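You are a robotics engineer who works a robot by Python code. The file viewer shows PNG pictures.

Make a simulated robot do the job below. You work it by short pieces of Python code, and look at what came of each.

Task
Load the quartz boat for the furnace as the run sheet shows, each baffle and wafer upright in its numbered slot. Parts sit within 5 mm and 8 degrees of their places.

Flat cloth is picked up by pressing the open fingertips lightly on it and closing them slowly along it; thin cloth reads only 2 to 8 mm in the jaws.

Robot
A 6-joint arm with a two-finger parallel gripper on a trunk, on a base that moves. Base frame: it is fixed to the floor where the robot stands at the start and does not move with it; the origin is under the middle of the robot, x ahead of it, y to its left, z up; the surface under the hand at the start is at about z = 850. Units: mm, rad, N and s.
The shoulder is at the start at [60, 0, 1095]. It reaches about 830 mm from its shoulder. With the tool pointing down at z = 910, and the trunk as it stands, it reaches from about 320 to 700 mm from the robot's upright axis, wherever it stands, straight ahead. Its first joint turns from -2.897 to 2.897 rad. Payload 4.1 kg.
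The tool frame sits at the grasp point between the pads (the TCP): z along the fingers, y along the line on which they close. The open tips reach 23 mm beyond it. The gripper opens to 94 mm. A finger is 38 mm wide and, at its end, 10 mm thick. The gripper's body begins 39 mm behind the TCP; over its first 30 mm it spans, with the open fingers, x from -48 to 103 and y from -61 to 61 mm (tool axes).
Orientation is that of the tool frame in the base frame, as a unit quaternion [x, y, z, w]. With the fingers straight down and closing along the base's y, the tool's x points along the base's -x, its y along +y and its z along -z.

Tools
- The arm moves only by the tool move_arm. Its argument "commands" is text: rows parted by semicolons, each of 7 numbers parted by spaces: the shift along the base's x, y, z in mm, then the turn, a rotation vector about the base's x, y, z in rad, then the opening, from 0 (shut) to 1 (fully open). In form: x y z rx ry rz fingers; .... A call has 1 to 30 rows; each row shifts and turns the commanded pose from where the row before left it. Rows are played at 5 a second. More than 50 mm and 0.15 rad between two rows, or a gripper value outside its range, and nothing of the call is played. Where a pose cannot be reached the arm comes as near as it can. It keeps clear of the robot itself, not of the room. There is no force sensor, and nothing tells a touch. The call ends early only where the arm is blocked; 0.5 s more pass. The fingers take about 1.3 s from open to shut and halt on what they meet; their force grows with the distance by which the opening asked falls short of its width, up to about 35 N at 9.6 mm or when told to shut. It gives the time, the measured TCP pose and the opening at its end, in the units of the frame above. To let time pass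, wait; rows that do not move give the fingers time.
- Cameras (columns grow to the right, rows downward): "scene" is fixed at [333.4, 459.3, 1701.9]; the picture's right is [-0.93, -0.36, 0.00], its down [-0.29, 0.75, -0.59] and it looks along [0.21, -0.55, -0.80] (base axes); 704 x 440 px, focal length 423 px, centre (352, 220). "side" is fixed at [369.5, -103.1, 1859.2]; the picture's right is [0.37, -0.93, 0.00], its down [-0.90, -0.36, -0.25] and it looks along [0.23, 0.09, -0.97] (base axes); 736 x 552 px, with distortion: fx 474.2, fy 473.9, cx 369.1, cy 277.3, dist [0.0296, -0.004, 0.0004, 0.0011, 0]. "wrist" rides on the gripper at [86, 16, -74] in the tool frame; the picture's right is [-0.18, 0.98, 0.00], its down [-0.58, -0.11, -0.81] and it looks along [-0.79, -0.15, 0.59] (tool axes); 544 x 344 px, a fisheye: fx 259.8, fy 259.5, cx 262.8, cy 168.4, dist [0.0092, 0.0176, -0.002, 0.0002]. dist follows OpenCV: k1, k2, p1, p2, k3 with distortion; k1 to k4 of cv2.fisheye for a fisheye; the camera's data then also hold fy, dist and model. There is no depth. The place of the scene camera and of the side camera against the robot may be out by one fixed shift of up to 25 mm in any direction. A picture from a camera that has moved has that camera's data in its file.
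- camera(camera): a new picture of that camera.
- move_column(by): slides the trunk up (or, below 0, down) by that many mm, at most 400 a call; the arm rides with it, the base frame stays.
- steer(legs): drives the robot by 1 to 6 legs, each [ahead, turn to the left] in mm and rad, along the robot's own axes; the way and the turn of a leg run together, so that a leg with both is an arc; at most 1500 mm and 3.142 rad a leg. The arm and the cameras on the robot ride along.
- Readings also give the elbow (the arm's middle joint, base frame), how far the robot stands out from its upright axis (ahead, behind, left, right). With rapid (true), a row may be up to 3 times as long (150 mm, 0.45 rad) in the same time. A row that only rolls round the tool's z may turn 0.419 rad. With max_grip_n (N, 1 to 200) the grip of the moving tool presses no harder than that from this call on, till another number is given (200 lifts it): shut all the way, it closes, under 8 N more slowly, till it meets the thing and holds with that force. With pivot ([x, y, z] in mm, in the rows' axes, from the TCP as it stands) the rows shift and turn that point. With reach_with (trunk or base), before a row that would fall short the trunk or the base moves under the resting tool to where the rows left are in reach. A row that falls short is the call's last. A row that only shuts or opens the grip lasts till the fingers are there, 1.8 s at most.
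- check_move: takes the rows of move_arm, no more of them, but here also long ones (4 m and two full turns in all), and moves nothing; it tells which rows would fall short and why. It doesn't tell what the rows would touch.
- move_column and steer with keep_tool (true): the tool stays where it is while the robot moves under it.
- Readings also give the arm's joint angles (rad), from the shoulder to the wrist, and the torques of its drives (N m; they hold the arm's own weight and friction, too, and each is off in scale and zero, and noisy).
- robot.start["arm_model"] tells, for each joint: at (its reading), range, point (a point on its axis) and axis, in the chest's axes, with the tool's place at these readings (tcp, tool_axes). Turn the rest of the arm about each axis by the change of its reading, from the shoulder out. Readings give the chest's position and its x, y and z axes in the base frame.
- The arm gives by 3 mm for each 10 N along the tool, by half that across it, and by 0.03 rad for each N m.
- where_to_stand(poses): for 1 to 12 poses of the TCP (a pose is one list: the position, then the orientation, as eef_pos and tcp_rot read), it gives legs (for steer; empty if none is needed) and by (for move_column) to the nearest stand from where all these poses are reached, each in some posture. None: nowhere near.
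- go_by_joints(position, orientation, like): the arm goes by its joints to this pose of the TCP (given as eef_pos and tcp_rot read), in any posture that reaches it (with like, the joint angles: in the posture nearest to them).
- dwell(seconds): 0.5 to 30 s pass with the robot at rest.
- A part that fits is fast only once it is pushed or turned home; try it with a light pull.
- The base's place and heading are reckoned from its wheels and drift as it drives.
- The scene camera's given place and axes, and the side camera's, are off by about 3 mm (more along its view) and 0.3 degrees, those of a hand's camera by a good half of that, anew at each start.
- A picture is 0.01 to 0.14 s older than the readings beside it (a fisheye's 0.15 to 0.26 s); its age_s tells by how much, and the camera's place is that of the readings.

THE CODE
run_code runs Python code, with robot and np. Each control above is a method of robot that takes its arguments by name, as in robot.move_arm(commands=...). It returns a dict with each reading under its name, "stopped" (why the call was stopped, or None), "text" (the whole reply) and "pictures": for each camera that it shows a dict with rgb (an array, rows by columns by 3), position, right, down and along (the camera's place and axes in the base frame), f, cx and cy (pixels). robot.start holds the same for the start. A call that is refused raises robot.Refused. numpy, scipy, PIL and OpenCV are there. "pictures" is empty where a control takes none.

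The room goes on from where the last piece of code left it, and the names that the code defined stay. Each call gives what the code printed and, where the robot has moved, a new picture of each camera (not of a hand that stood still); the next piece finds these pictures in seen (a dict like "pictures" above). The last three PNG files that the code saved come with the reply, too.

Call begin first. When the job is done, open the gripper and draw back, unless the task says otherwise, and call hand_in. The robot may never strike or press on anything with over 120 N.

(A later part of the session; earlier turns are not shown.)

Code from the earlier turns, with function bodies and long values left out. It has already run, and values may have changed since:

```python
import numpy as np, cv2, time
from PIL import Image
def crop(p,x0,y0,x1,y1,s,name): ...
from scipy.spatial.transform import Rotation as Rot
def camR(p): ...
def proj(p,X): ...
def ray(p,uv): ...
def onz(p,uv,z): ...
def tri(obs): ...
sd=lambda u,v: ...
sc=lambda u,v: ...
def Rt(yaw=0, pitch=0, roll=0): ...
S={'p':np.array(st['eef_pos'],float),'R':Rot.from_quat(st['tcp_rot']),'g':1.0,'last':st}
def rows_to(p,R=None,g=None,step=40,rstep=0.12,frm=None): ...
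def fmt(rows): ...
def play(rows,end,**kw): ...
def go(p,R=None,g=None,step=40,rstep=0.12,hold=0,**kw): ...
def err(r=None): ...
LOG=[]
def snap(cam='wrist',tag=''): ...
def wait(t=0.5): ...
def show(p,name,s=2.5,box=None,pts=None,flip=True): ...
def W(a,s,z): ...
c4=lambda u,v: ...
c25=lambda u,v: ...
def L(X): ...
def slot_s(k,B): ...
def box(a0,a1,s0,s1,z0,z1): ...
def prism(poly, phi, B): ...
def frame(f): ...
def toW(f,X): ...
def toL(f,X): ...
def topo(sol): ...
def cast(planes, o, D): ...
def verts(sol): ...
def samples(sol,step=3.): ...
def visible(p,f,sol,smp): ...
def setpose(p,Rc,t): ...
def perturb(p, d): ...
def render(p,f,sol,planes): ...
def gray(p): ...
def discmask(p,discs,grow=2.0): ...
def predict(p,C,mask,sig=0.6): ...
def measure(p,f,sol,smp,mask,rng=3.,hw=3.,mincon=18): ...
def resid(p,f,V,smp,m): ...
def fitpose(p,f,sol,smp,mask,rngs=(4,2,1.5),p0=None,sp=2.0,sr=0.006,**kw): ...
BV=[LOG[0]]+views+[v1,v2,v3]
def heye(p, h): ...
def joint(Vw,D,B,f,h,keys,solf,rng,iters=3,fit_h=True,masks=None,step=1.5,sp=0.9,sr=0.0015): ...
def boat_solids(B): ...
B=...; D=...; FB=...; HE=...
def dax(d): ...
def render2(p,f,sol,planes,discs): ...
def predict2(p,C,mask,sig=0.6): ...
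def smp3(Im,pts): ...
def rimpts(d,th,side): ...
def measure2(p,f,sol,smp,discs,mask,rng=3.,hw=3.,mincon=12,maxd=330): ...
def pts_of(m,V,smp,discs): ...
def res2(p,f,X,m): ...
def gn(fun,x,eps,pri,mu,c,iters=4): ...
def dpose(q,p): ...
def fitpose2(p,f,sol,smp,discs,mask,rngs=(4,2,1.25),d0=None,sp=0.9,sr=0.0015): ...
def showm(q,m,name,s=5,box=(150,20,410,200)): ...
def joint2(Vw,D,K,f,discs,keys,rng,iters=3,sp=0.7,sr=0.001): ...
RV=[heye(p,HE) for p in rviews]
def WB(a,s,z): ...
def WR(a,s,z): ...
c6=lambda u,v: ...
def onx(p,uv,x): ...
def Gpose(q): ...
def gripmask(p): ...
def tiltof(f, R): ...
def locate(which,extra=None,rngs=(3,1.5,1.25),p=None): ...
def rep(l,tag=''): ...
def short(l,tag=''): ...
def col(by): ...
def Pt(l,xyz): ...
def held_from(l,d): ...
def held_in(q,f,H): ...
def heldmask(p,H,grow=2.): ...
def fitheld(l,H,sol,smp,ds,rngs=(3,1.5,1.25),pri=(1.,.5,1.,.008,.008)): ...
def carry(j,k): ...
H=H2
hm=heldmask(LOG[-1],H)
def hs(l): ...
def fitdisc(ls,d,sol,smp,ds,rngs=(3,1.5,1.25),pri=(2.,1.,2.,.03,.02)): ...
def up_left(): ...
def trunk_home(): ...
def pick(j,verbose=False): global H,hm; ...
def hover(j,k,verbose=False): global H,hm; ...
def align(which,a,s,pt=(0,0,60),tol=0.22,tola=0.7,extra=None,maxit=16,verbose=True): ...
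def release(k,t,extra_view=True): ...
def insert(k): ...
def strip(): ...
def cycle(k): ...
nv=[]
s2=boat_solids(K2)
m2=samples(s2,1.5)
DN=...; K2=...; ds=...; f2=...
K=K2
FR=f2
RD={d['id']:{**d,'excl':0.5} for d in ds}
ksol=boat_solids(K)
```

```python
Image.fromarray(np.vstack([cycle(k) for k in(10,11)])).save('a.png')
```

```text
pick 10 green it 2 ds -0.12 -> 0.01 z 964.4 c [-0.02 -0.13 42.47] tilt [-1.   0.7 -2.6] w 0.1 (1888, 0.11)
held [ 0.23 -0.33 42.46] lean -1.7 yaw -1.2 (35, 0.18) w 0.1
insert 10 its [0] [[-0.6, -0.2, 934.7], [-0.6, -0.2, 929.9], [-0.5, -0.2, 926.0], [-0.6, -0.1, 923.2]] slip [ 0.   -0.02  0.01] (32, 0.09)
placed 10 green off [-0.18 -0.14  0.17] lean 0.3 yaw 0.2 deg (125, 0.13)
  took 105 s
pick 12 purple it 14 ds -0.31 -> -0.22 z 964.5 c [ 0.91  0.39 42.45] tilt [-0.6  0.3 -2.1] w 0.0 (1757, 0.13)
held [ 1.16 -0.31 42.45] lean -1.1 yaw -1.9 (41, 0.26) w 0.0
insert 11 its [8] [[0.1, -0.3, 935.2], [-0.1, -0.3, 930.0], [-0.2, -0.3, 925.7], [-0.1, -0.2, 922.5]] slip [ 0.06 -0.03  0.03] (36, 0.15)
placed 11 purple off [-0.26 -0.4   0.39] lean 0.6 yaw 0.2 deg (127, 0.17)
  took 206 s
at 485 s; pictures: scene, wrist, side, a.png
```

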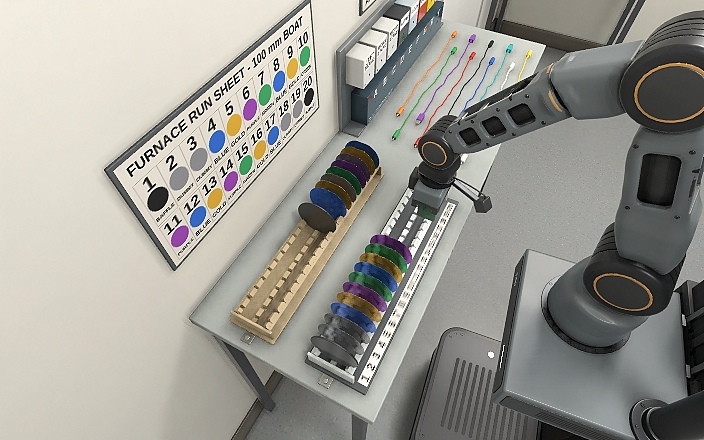

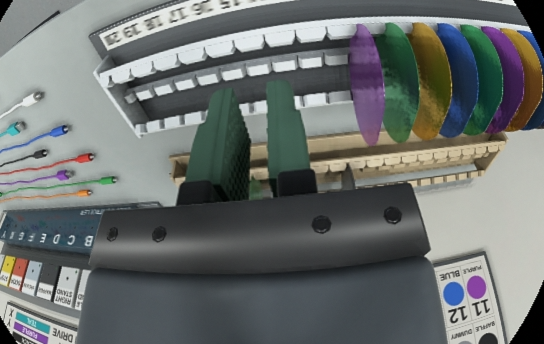

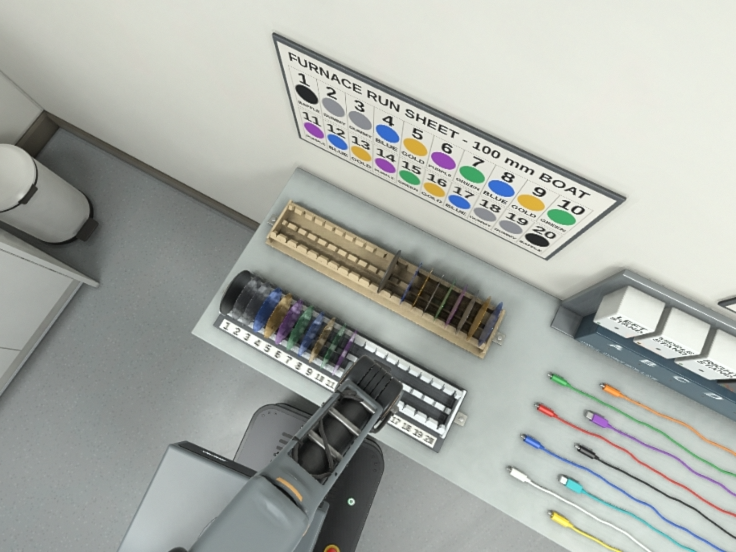

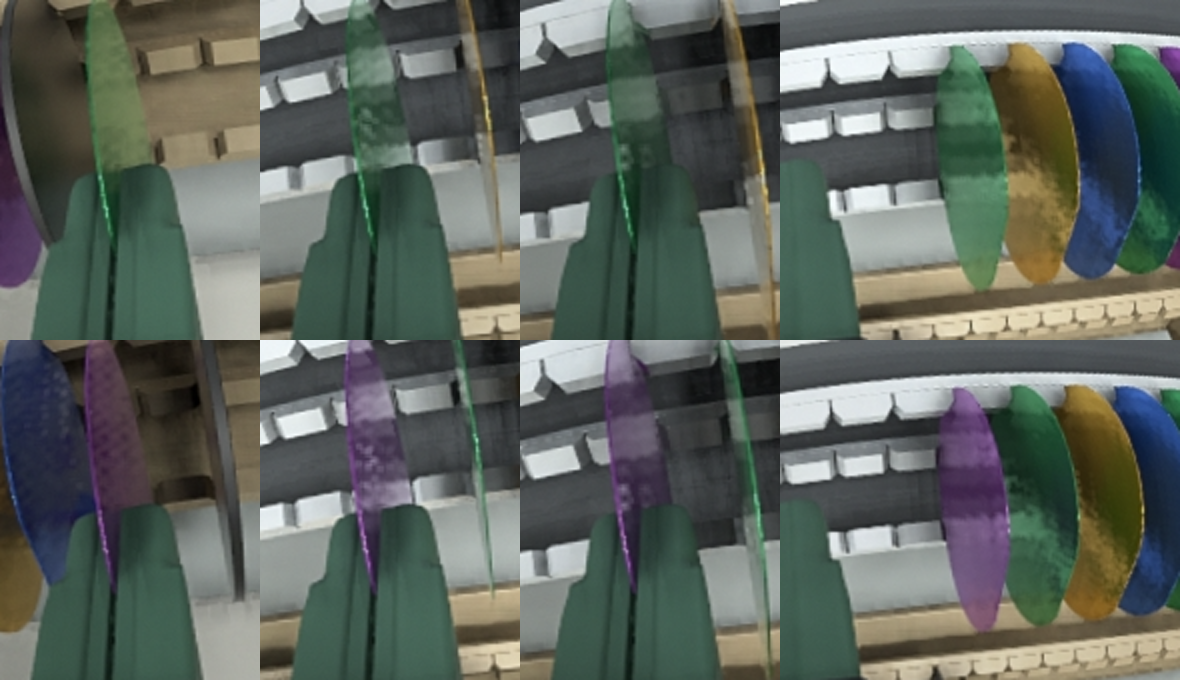

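```python
def align(which,a,s,pt=(0,0,60),tol=0.22,tola=0.7,extra=None,maxit=18,verbose=True):
    Rf,_=frame(FB if which=='boat' else FR)
    if which=='rack': s=s+0.1
    for it in range(maxit):
        l=locate(which,extra); X=Pt(l,pt); e=np.array([a-X[0],s-X[1],0]); l['err']=e.copy(); l['X']=X; l['it']=it
        if verbose: print('  ',which,'err',e[:2],'z %.2f'%l['g'][2],'tilt',np.round(l['tilt'],1),l['e'])
        if l['e'][0]<400 or l['e'][1]>0.4 or np.abs(e).max()>6: raise RuntimeError('doubtful fit %s %s'%(l['e'],e))
        rot=np.array([-l['tilt'][0] if abs(l['tilt'][0])>4 else 0,0,-l['tilt'][2] if abs(l['tilt'][2])>4.5 else 0])/1000
        oka=abs(e[0])<tola+0.02*it
        if abs(e[1])<tol+0.015*it and oka and not rot.any(): return l
        th=e[1]/(177+pt[2])
        if it>=2 and oka and not rot.any() and abs(e[1])<0.7 and abs(l['tilt'][0]+th*1000)<3.2:
            dR=Rot.from_rotvec(Rf@[th,0,0]); arm=l['R']@np.array([0,0,177.]); go(S['p']+dR.apply(arm)-arm,dR*S['R']); continue
        rad=Rf.T@np.r_[S['p'][:2]-[60,0],0]; rad/=np.linalg.norm(rad)
        if abs(e[0])<tola*0.7:
            t=e[1]/rad[1] if abs(rad[1])>0.15 else 99
            if abs(e[0]-t*rad[0])<tola and it%2: e=rad*t
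            else: e[0]=0
        dR=Rot.from_rotvec(Rf@rot); arm=l['R']@np.array(pt,float)
        go(S['p']+Rf@e*0.8-(dR.apply(arm)-arm),dR*S['R'])
    raise RuntimeError('no alignment')
Image.fromarray(np.vstack([cycle(k) for k in(12,13)])).save('a.png')
```

```text
pick 13 blue it 1 ds 0.25 -> 0.33 z 964.3 c [-0.3  -0.51 42.33] tilt [-0.8  2.  -2.4] w 0.1 (1507, 0.12)
held [-0.25 -0.35 42.24] lean -2.7 yaw -1.8 (44, 0.15) w 0.1
insert 12 its [6] [[0.3, -0.2, 935.8], [0.4, -0.1, 929.1], [0.3, -0.1, 926.2], [0.2, -0.1, 922.6]] slip [0.13 0.03 0.07] (39, 0.13)
placed 12 blue off [-0.12  0.06  0.07] lean 0.2 yaw 0.2 deg (141, 0.16)
  took 125 s
pick 14 gold it 1 ds 0.44 -> 0.44 z 964.4 c [ 0.9  -0.33 42.44] tilt [-1.3  1.3 -2.3] w 0.1 (1440, 0.13)
held [ 0.87 -0.35 42.34] lean -2.6 yaw -2.7 (42, 0.18) w 0.1
insert 13 its [1] [[-0.0, 0.1, 935.2], [-0.0, 0.1, 929.9], [-0.0, 0.1, 926.2], [-0.0, 0.2, 922.7]] slip [-0.12  0.01 -0.02] (32, 0.1)
placed 13 gold off [-0.18  0.29  0.5 ] lean -0.1 yaw 0.2 deg (147, 0.17)
  took 99 s
at 546 s; pictures: scene, wrist, side, a.png
```

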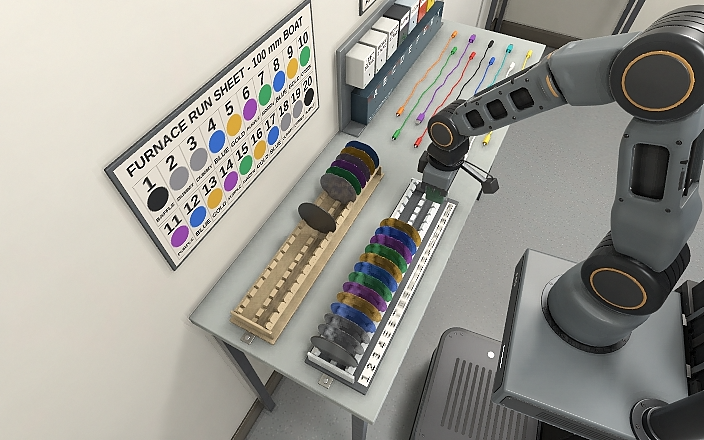

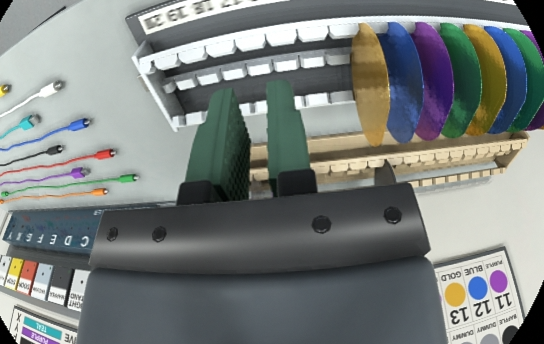

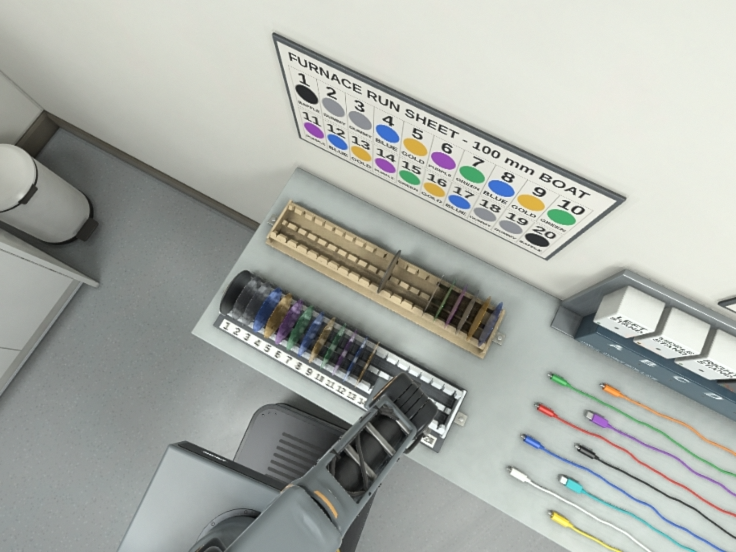

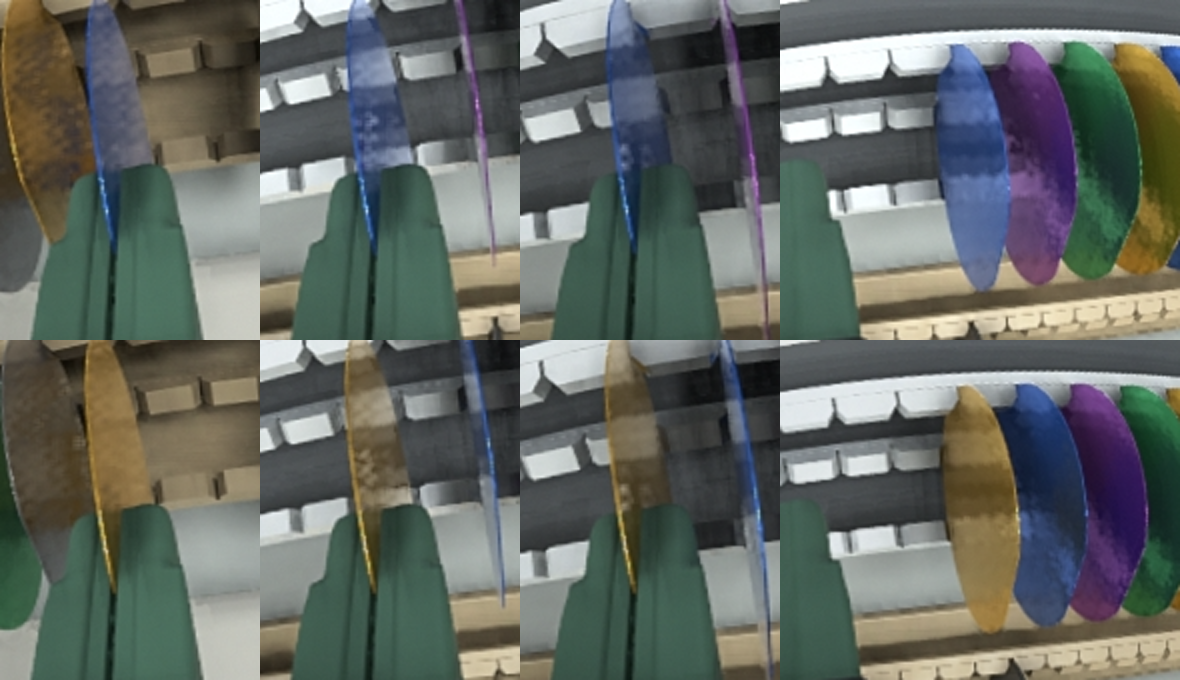

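```python
print('controller corner',toL(FR,onz(RV[4],[c25(512,372),c25(541,424)],853)), toL(FR,tri([(RV[4],c25(512,372)),(nv[-1],(156,120))])[0]))
Image.fromarray(np.vstack([cycle(k) for k in(14,15)])).save('a.png')
```

```text
controller corner [[  77.76 -361.19  853.  ]
 [ 135.47 -361.51  853.  ]] [[  81.11 -363.19  850.66]]
pick 17 purple it 2 ds 0.21 -> 0.18 z 964.3 c [ 0.83 -0.08 42.3 ] tilt [-1.   1.7 -2.4] w 0.0 (1000, 0.18)
held [ 0.81 -0.47 42.14] lean -2.2 yaw -1.1 (39, 0.2) w 0.0
insert 14 its [13, 6] [[-0.7, -0.0, 934.6], [-0.8, -0.1, 930.6], [-0.6, -0.0, 925.6], [-0.6, 0.0, 923.0]] slip [0.09 0.09 0.1 ] (32, 0.17)
placed 14 purple off [-0.07  0.27  0.04] lean -0.1 yaw 0.2 deg (130, 0.14)
  took 188 s
pick 16 green it 1 ds 0.07 -> 0.13 z 964.4 c [ 0.22  0.07 42.39] tilt [-0.4  1.9 -1.9] w 0.0 (1151, 0.17)
held [ 0.34 -0.31 42.36] lean -1.8 yaw -2.4 (32, 0.14) w 0.0
insert 15 its [6] [[1.0, -0.4, 935.2], [0.9, -0.2, 929.5], [1.0, -0.2, 926.5], [0.6, -0.2, 922.9]] slip [ 0.06 -0.02  0.03] (31, 0.12)
placed 15 green off [-0.24 -0.13  0.41] lean -0.0 yaw 0.2 deg (136, 0.14)
  took 116 s
at 624 s; pictures: scene, wrist, side, a.png
```

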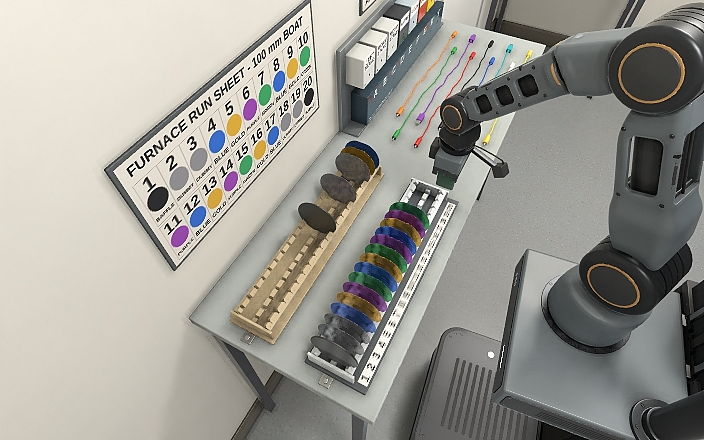

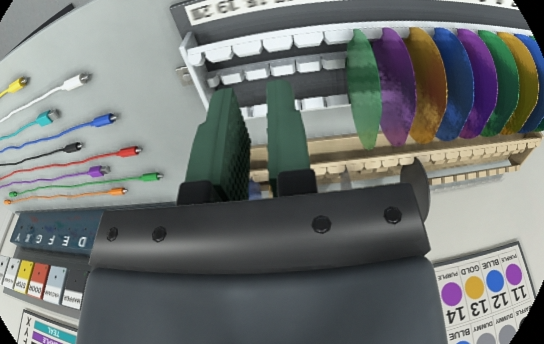

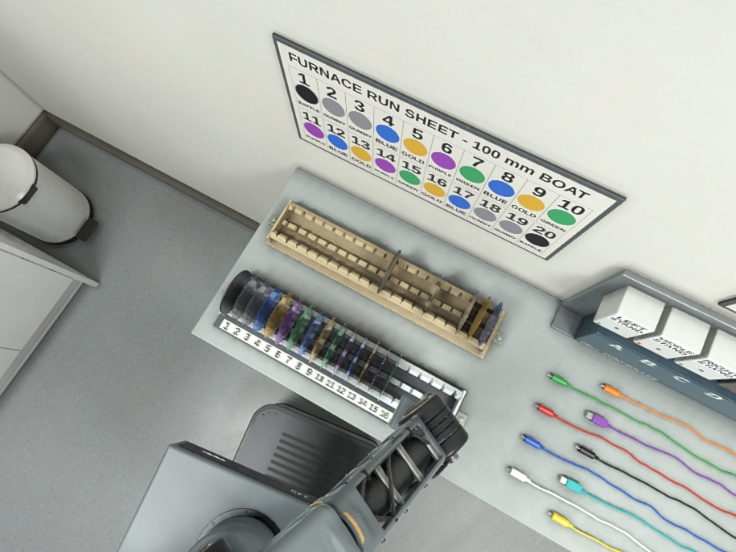

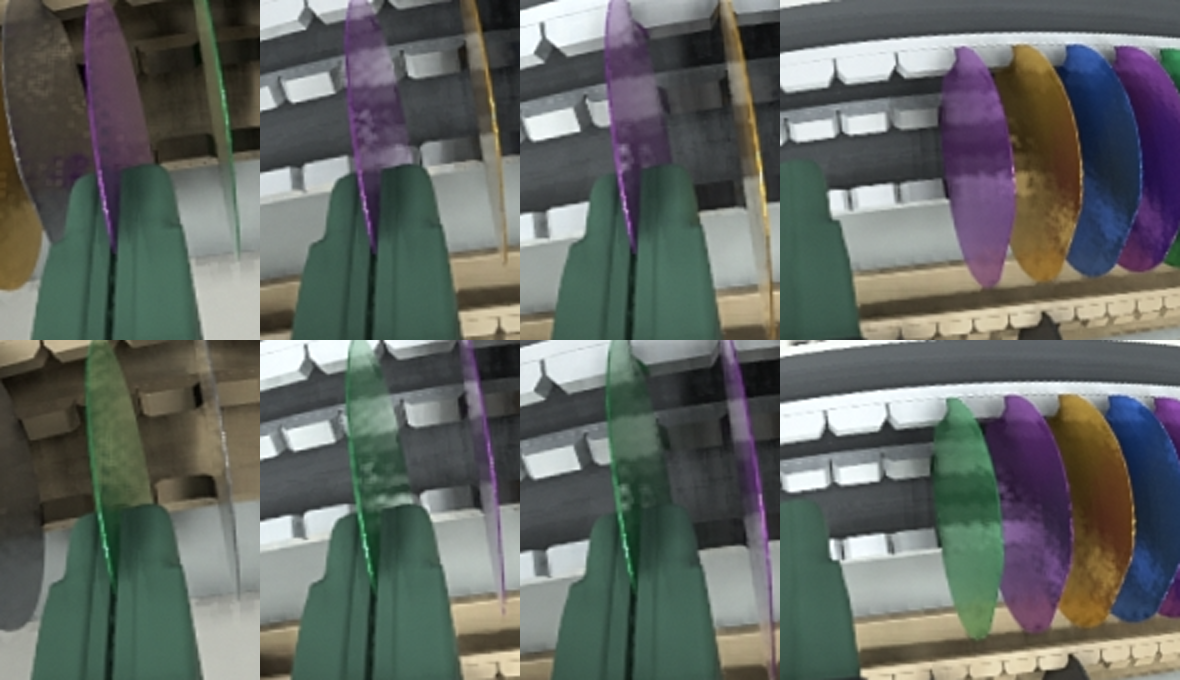

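```python
Image.fromarray(np.vstack([cycle(k) for k in(16,17)])).save('a.png')
```

```text
pick 19 gold it 1 ds 0.02 -> 0.03 z 964.6 c [-0.3  -0.   42.49] tilt [ 2.   1.4 -2.7] w 0.1 (843, 0.17)
held [-0.11 -0.29 42.49] lean -1.6 yaw -3.3 (43, 0.19) w 0.1
Traceback (most recent call last):
  File "code40", line 2, in <module>
    Image.fromarray(np.vstack([cycle(k) for k in(16,17)])).save('a.png')
                               ~~~~~^^^
  File "code32", line 19, in cycle
    t0=time.time(); j=PLAN[k]; pick(j); hover(j,k); insert(k); release(k,H['t']); print('  took %.0f s'%(time.time()-t0)); return strip()
                                                    ~~~~~~^^^
  File "code32", line 4, in insert
    l=align('boat',0,s,pt=pt,extra=hm,verbose=False); its=[l['it']]; d=held_in(l['q'],FB,H)
  File "code38", line 8, in align
    if l['e'][0]<400 or l['e'][1]>0.4 or np.abs(e).max()>6: raise RuntimeError('doubtful fit %s %s'%(l['e'],e))
                                                            ^^^^^^^^^^^^^^^^^^^^^^^^^^^^^^^^^^^^^^^^^^^^^^^^^^^
RuntimeError: doubtful fit (1512, 0.15) [6.28 1.19 0.  ]
at 639 s; pictures: scene, wrist, side
```

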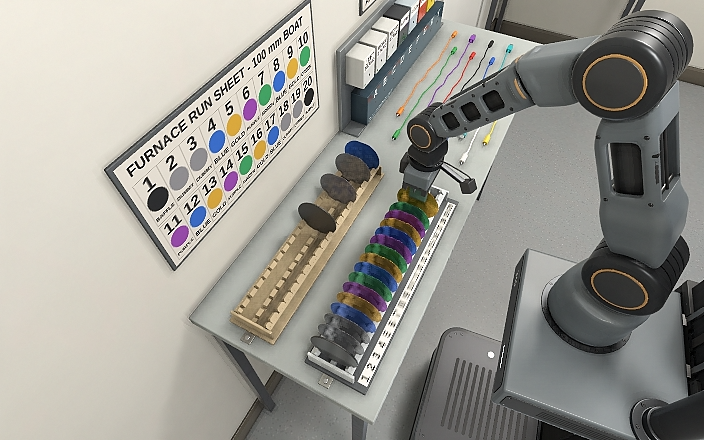

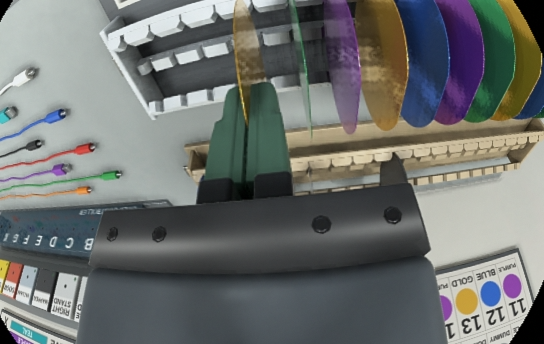

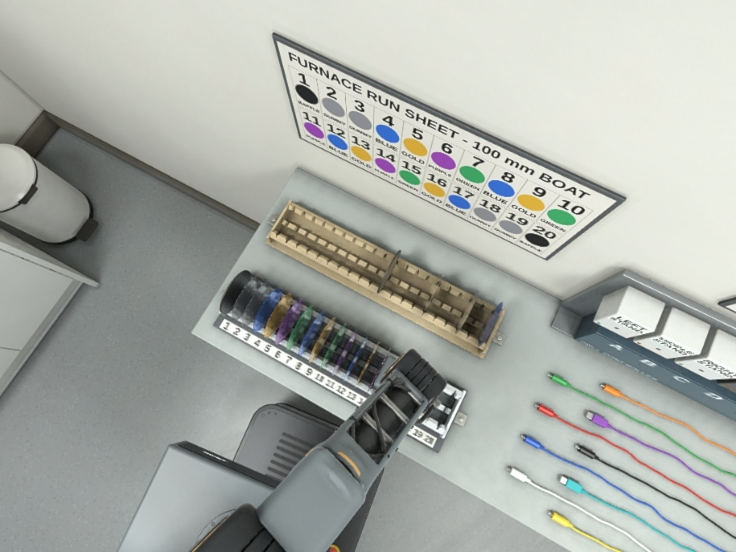

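```python
l=locate('boat',hm); rep(l); print(S['last']['text'])
for p in LOG[60::25]: print(p['tag'],toL(FB,p['eef'])[0]-toL(FB,p['cmd'][0])[0],(Rot.from_quat(p['quat'])*p['cmd'][1].inv()).as_rotvec()*1000)
```

```text
G [  -6.26 -138.66  994.77] G-cmd [ -6.26  -1.16 -10.23] read-cmd [ -6.74  -1.51 -10.2 ] tilt [ 3.9  1.9 -2.2] d [ 0.25  0.45 -0.51] (1525, 0.16)
time: 639.6
eef_pos: [422.3, -150.1, 994.8]
tcp_rot: [0.058, 0.998, 0.001, 0.001]
width: 0.1
joint angles: [0.396, 0.389, 0.0, 2.068, 0.003, 0.686, -0.283]
joint torques: [-0.08, -12.79, -0.08, -4.9, 0.15, -0.02, -0.14]
elbow: [198.9, -58.2, 1407.9]
trunk travel left (down, up): [-565.0, 25.0]
robot x, y, heading: [2.0, 1.6, 0.001]
stands out: [478.0, 255.0, 273.0, 268.0]
chest position: [0.5, -0.6, 1134.1]
chest axes: [[1.0, 0.0, 0.0], [0.0, 1.0, 0.0], [0.0, 0.0, 1.0]]
boat [ 1.31 -1.36 -3.2 ] [ 1.88 -2.11 -2.04]
boat [ 1.02 -0.81 -2.7 ] [-0.23 -3.99 -4.04]
boat [ 3.12  0.49 -4.  ] [-0.23 -3.99 -4.04]
boat [ 2.77  1.64 -3.1 ] [-2.23 -3.88 -4.04]
boat [ 1.44 -0.29 -4.6 ] [-2.23 -3.88 -4.04]
boat [-0.89  2.3  -3.8 ] [ 5.76 -4.34 -2.04]
boat [ 0.1   2.55 -4.5 ] [ 0.39 -4.3  -4.03]
boat [-0.29  2.73 -4.7 ] [ 3.99 -0.23 -2.04]
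rack [ 0.05  1.71 -8.6 ] [ 0.    0.   -2.16]
rack [-0.35 -0.41 -9.5 ] [ 0.    0.   -2.16]
boat [ -0.32  -2.89 -10.  ] [ 0.11  2.   -2.04]
rack [  1.17  -2.37 -10.9 ] [ 2.11  1.88 -4.16]
boat [ -1.22  -3.17 -10.9 ] [-2.24  2.27 -2.04]
rack [ -2.4   -2.28 -11.1 ] [ 0.11  2.   -4.16]
boat [ -6.74  -1.51 -10.2 ] [ 1.88 -2.11 -2.04]
at 640 s; pictures: scene, wrist, side
```

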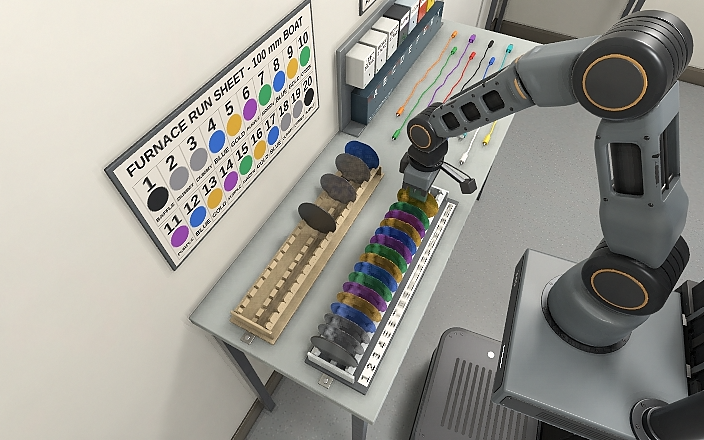

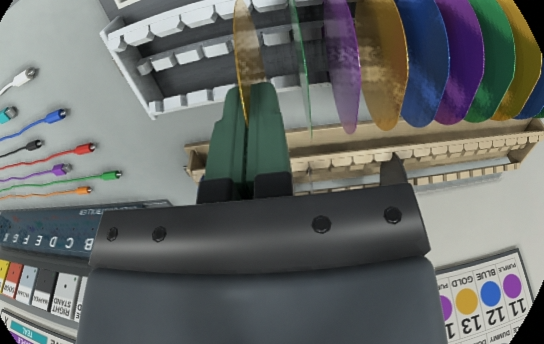

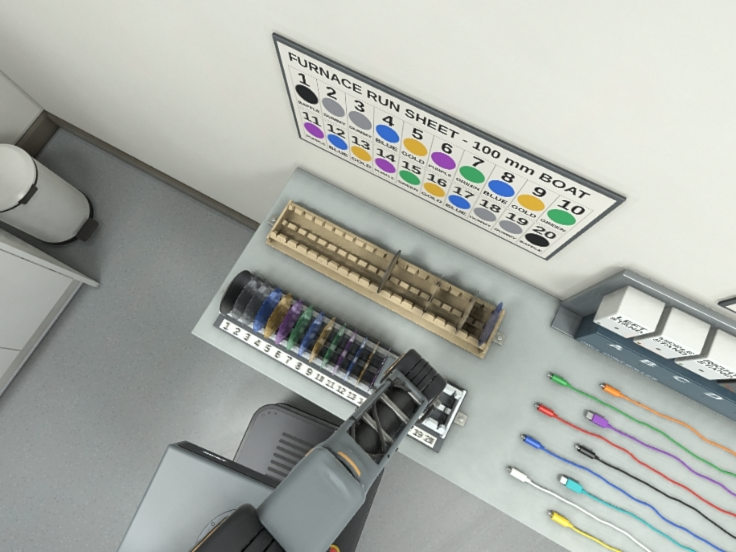

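```python
def col(by):
    r=robot.move_column(by=by); S['last']=r; S['p']=np.array(r['eef_pos'],float)
    if r['stopped']: print('STOPPED',r['text']); raise RuntimeError('stopped')
    return r
S['p']=np.array(S['last']['eef_pos'],float); S['R']=Rot.from_quat(S['last']['tcp_rot'])
go(WB(0,slot_s(16,B),1005),Rt(FB[2]),step=10)
insert(16); release(16,H['t']); s16=strip()
print(err())
Image.fromarray(np.vstack([s16,cycle(17)])).save('a.png'); print(err())
```

```text
insert 16 its [9, 8] [[-0.2, 0.2, 935.0], [0.1, 0.3, 930.6], [0.1, 0.2, 925.5], [0.1, 0.2, 923.0]] slip [-0.11 -0.04 -0.04] (39, 0.15)
placed 16 gold off [-0.37  0.45  0.78] lean -0.7 yaw 0.2 deg (154, 0.17)
(array([-1.92, -1.95, -0.8 ]), array([-1.59,  4.09, -2.04]), 14.0)
pick 20 blue it 4 ds 0.38 -> 0.24 z 965.5 c [-0.01 -0.29 43.28] tilt [-5.1  2.  -2.8] w 0.1 (610, 0.17)
held [ 0.12 -0.27 43.29] lean -1.6 yaw -2.2 (38, 0.25) w 0.1
insert 17 its [6] [[0.1, -0.2, 935.0], [0.0, -0.2, 930.2], [0.1, -0.4, 926.0], [-0.2, -0.2, 922.0]] slip [-0.07 -0.07 -0.04] (42, 0.14)
placed 17 blue off [-0.12 -0.18  0.16] lean 0.3 yaw 0.2 deg (144, 0.16)
  took 114 s
(array([-0.88,  1.69,  2.1 ]), array([-0.61,  2.08, -2.04]), 13.9)
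at 705 s; pictures: scene, wrist, side, a.png
```

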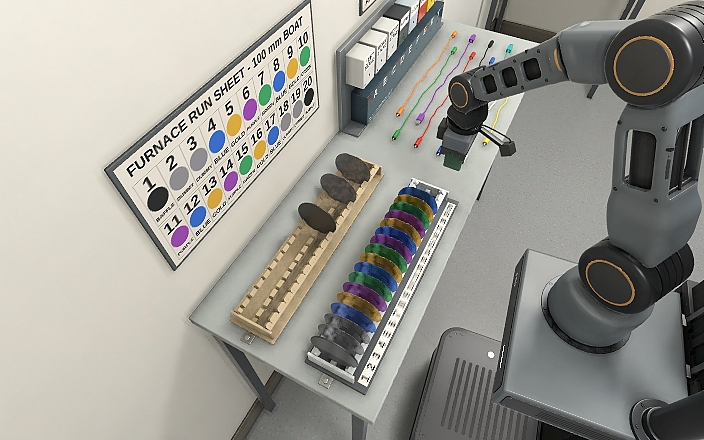

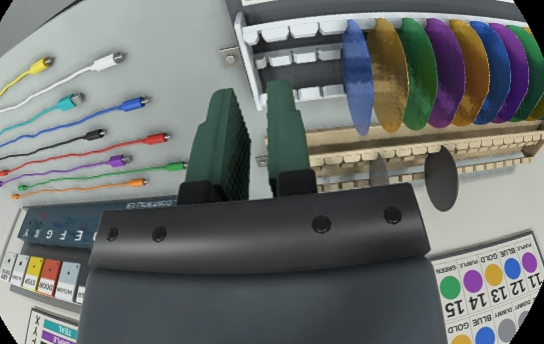

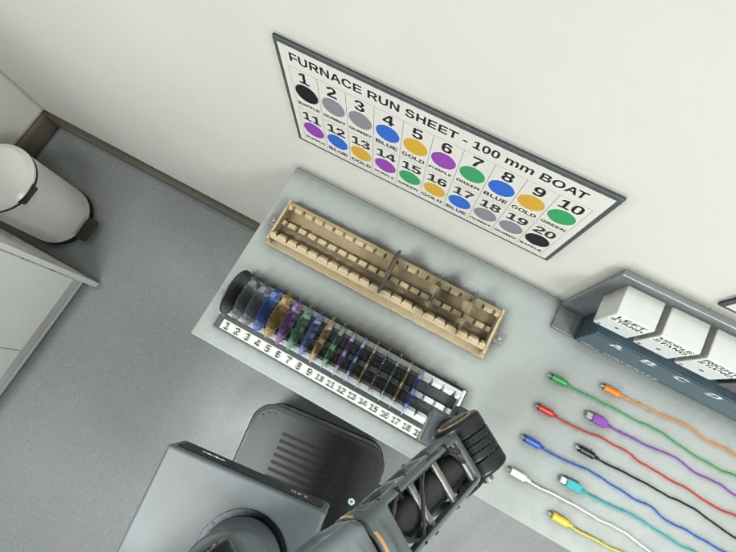

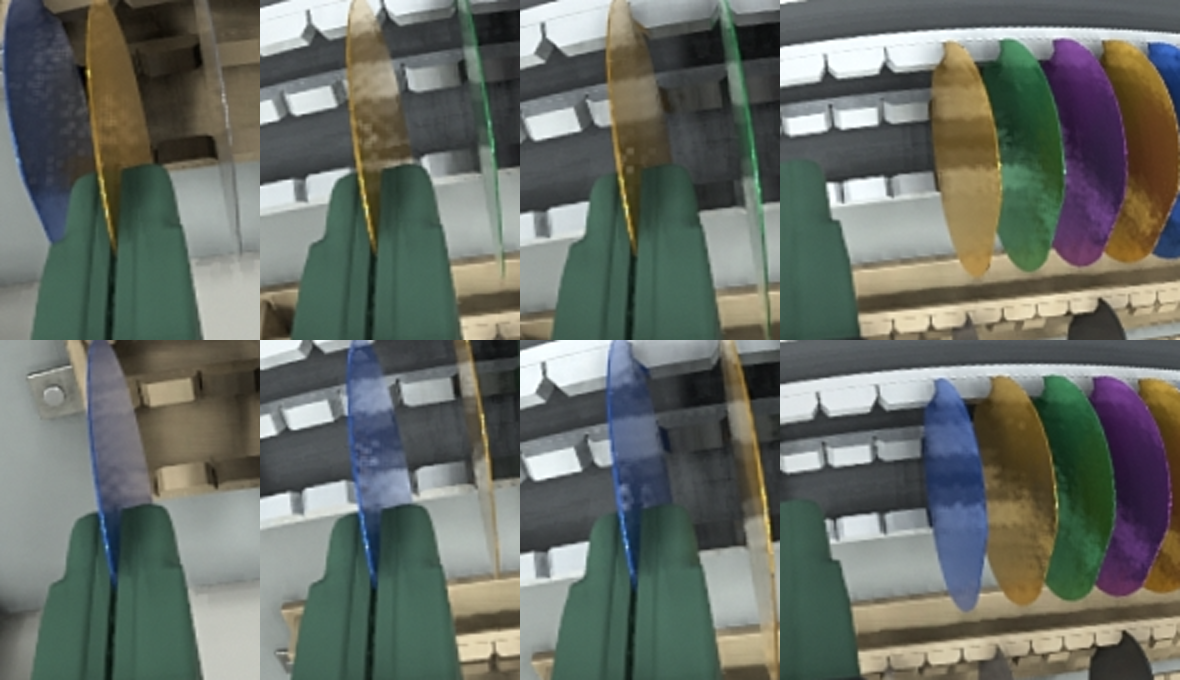

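```python
Image.fromarray(cycle(18)).save('a.png'); print(err())
```

```text
pick 15 dummy it 1 ds 0.12 -> 0.13 z 964.7 c [ 0.32  0.03 42.67] tilt [ 0.5  1.8 -2. ] w 0.0 (1550, 0.17)
held [ 0.1  -0.23 42.55] lean -4.1 yaw -2.0 (30, 0.19) w 0.0
insert 18 its [3, 1] [[-0.0, 0.1, 935.5], [-0.2, 0.1, 929.8], [-0.0, 0.1, 926.3], [-0.0, 0.1, 922.1]] slip [ 0.27 -0.06  0.09] (26, 0.14)
placed 18 dummy off [-0.23 -0.3  -0.  ] lean 0.6 yaw 0.1 deg (110, 0.11)
  took 99 s
(array([0.47, 2.43, 1.  ]), array([-0.93,  4.13, -2.04]), 13.8)
at 738 s; pictures: scene, wrist, side, a.png
```

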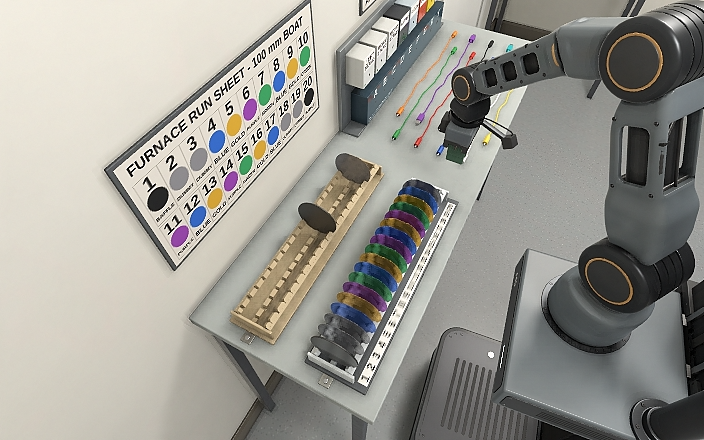

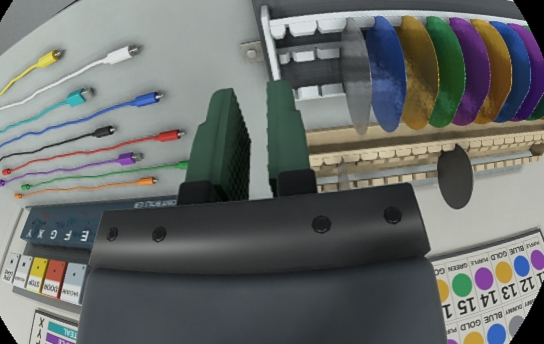

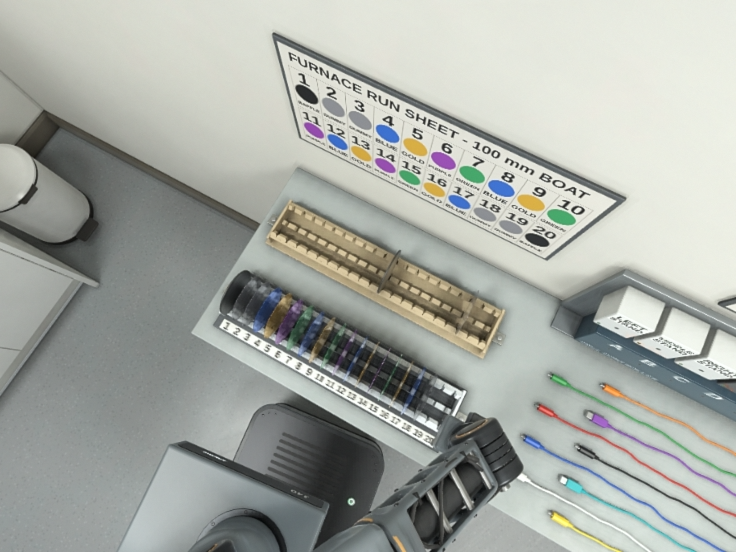

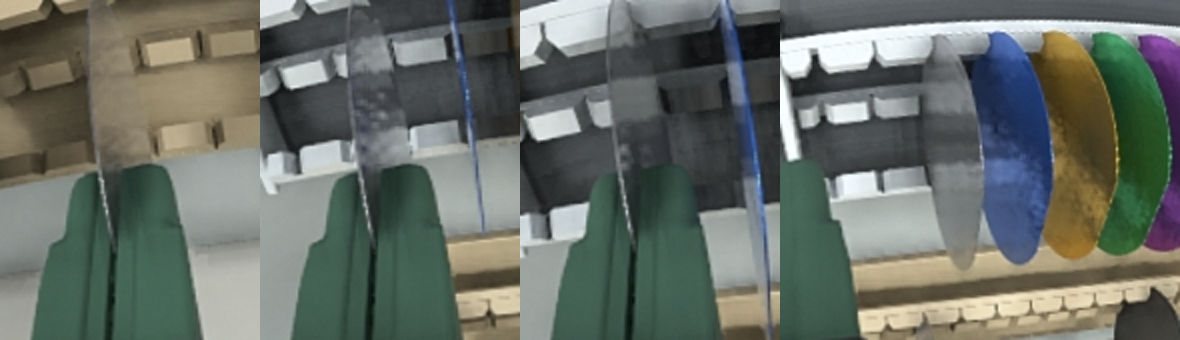

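```python
pick(18); hover(18,19)
l=align('boat',0,slot_s(19,B),pt=H['c']+[0,0,25],extra=hm); d=hs(l)
m=l['m']; s=m['di']<0; m2={k:(v[s] if k!='Pd' else v) for k,v in m.items()}; p0=heye(l['p'],HE)
dd,cov,r=gn(lambda d:res2(perturb(p0,d),FB,m2['X'],m2),l['d'],np.array([.01]*3+[1e-5]*3),np.array([.9]*3+[.0015]*3),np.zeros(6),0.3)
print('boat edges only',held_in(perturb(p0,dd),FB,H)['c'],len(r))
showm(l['q'],l['m'],'b.png',2.5,(0,0,544,240))
```

```text
pick 18 dummy it 1 ds 0.00 -> 0.05 z 964.6 c [ 0.34  0.03 42.56] tilt [ 1.2  0.7 -1.8] w 0.0 (1399, 0.17)
held [ 0.38 -0.23 42.54] lean -3.7 yaw -1.8 (36, 0.21) w 0.0
   boat err [ 1.49 -1.81] z 1004.71 tilt [ 1.5  3.7 -2.2] (648, 0.16)
   boat err [ 0.06 -1.03] z 1004.68 tilt [ 1.5  2.7 -2.7] (594, 0.2)
   boat err [-0.58 -0.22] z 1005.47 tilt [-0.1  3.3 -2.6] (592, 0.2)
disc [   0.67 -212.28  962.94] lean 3.6 yaw -0.9 pitch 3.3 (592, 0.2) tq [-0.05, -14.05, -0.17, -5.35, 0.11, -0.03, -0.06]
boat edges only [   0.61 -212.15  962.73] 374
at 755 s; pictures: scene, wrist, side, b.png
```

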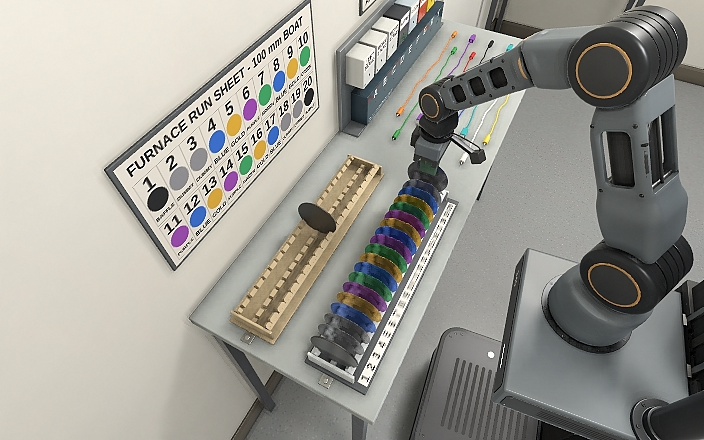

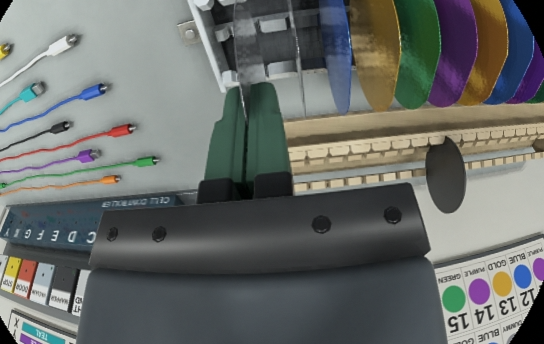

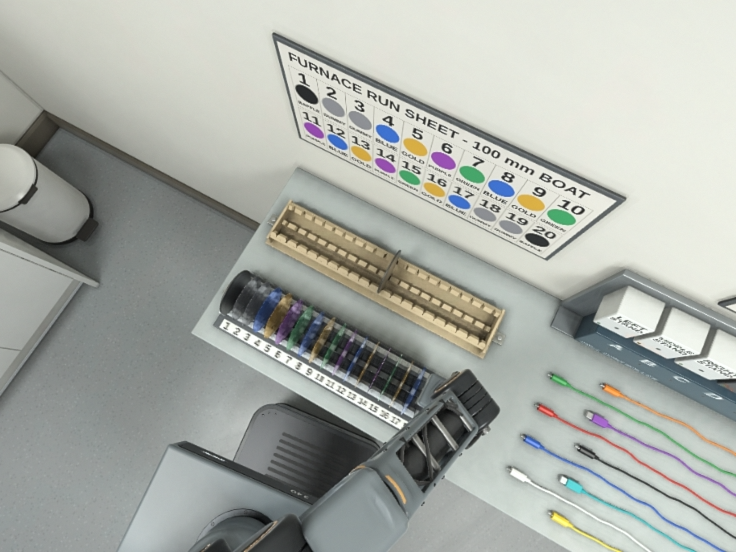

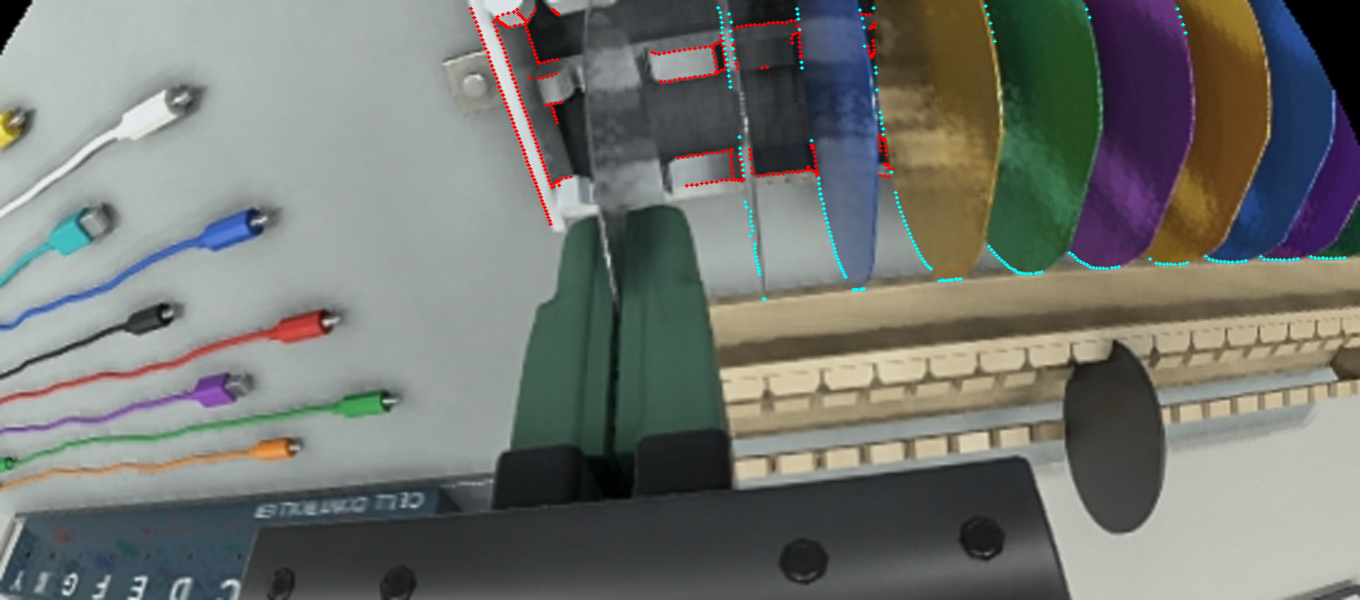

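```python
insert(19); release(19,H['t']); Image.fromarray(strip()).save('a.png')
pick(11); hover(11,20)
l=locate('boat',hm); d=hs(l)
showm(l['q'],l['m'],'b.png',2.5,(0,0,544,240))
```

```text
insert 19 its [2] [[-0.4, -0.4, 934.7], [-0.5, -0.3, 930.2], [-0.6, -0.4, 925.6], [-0.4, -0.7, 923.3]] slip [0.05 0.01 0.03] (39, 0.17)
placed 19 dummy off [-0.36 -0.49  0.61] lean 0.3 yaw 0.2 deg (139, 0.15)
pick 11 baffle it 6 ds -0.07 -> 0.10 z 965.2 c [ 0.66  0.02 43.15] tilt [ 1.5  2.7 -3.1] w 2.5 (2977, 0.14)
held [ 0.71 -0.22 43.16] lean -1.1 yaw -1.4 (45, 0.14) w 2.7
disc [  -1.15 -237.83  962.57] lean 2.6 yaw -2.5 pitch 3.9 (413, 0.18) tq [0.05, -14.66, -0.31, -5.68, 0.15, -0.01, -0.04]
at 792 s; pictures: scene, wrist, side, a.png, b.png
```

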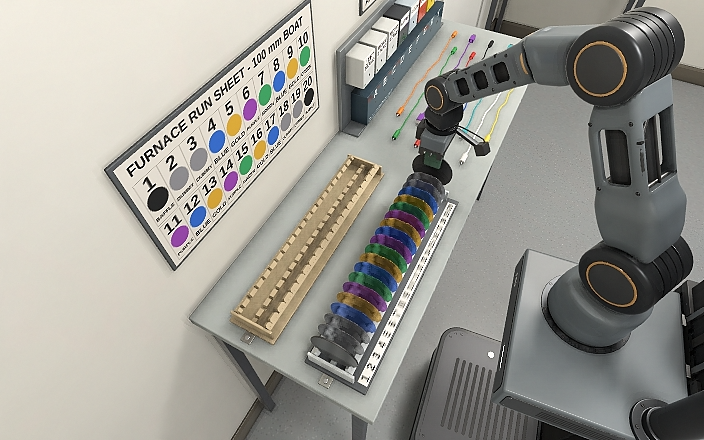

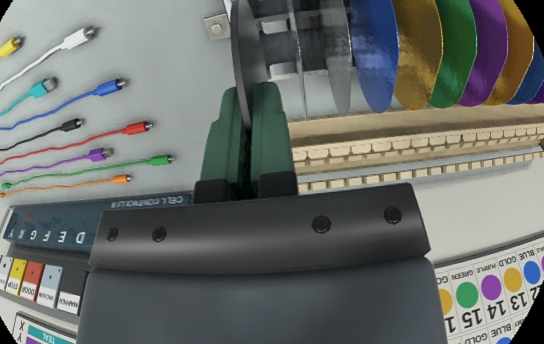

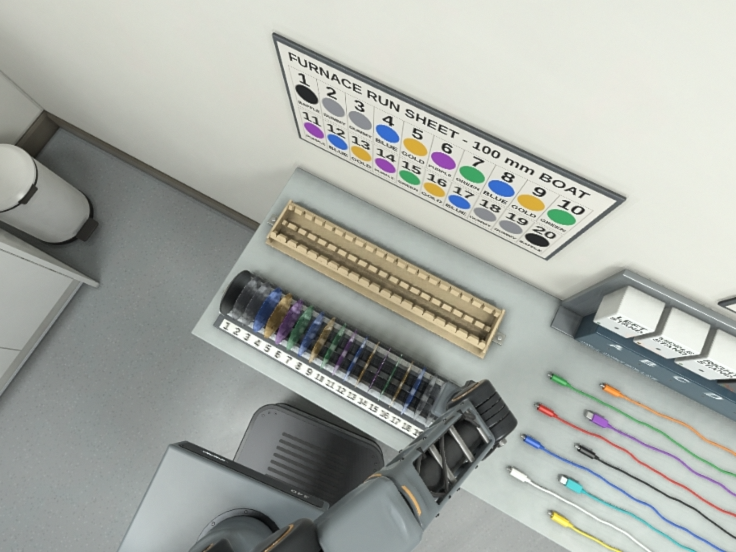

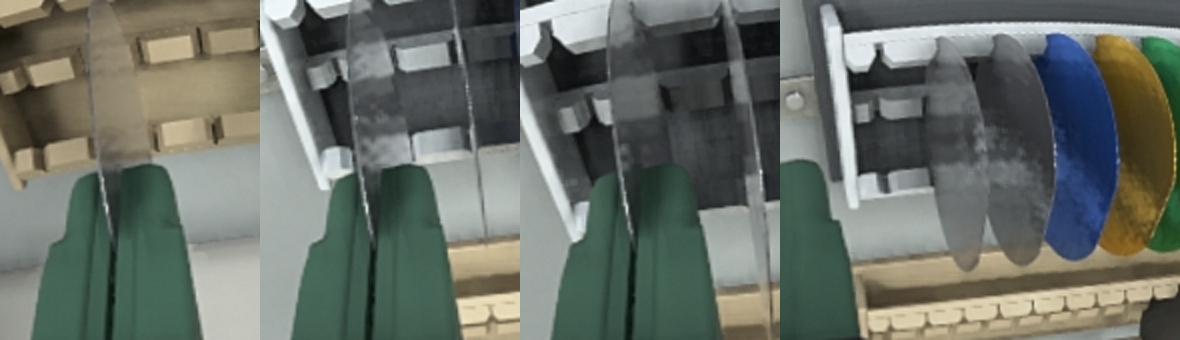

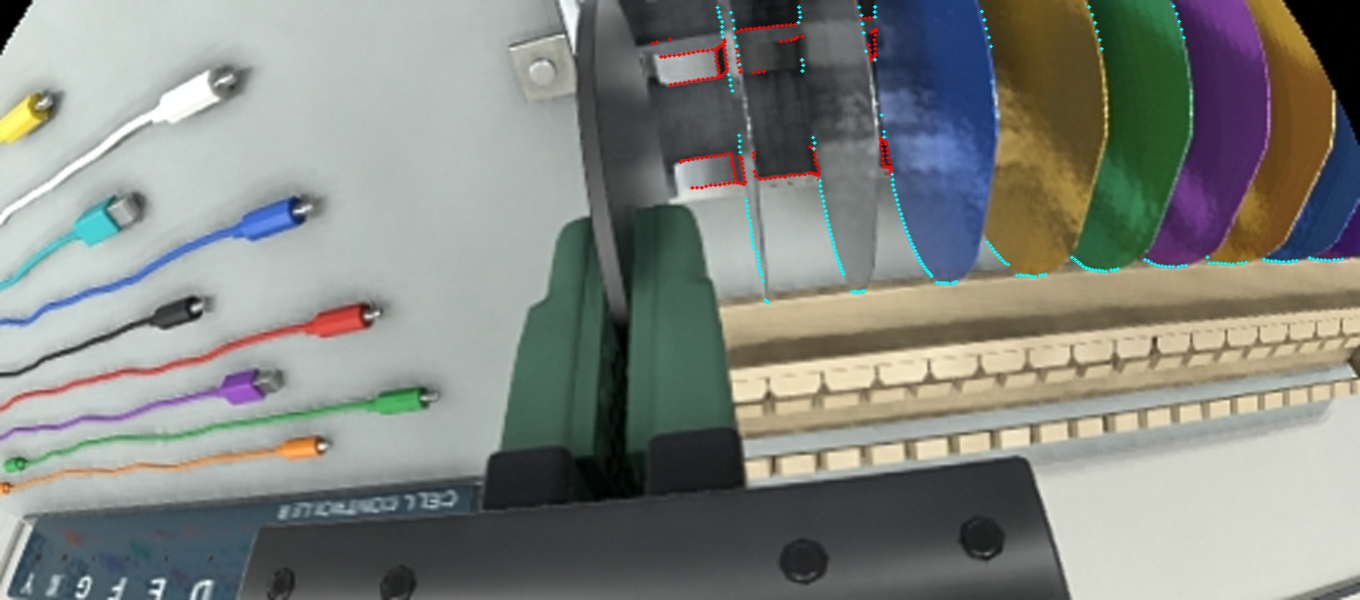

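```python
PV=[perturb(heye(p,HE),d) for p,d in zip(BV,D)]
Xs,e=tri([(PV[6],c4(535,276)),(PV[8],c4(455,661)),(PV[1],c25(535,254)),(PV[0],c25(486,177))]); print(toL(FB,Xs),e)
print('predicted',(proj(l['q'],Xs)[0]+.5)*2.5-.5)
show(l['p'],'a.png',10,(195,5,245,50)); im=show(l['q'],'a.png',12,(195,5,245,50),[(Xs,(255,0,0))])
```

```text
[[  -0.55 -277.27  858.16]] [array([ 0.3, -0.2]), array([-0.5,  0.3]), array([0.2, 0.3]), array([ 0.4, -0.3])]
predicted [540.73  71.3 ]
at 792 s; pictures: a.png
```

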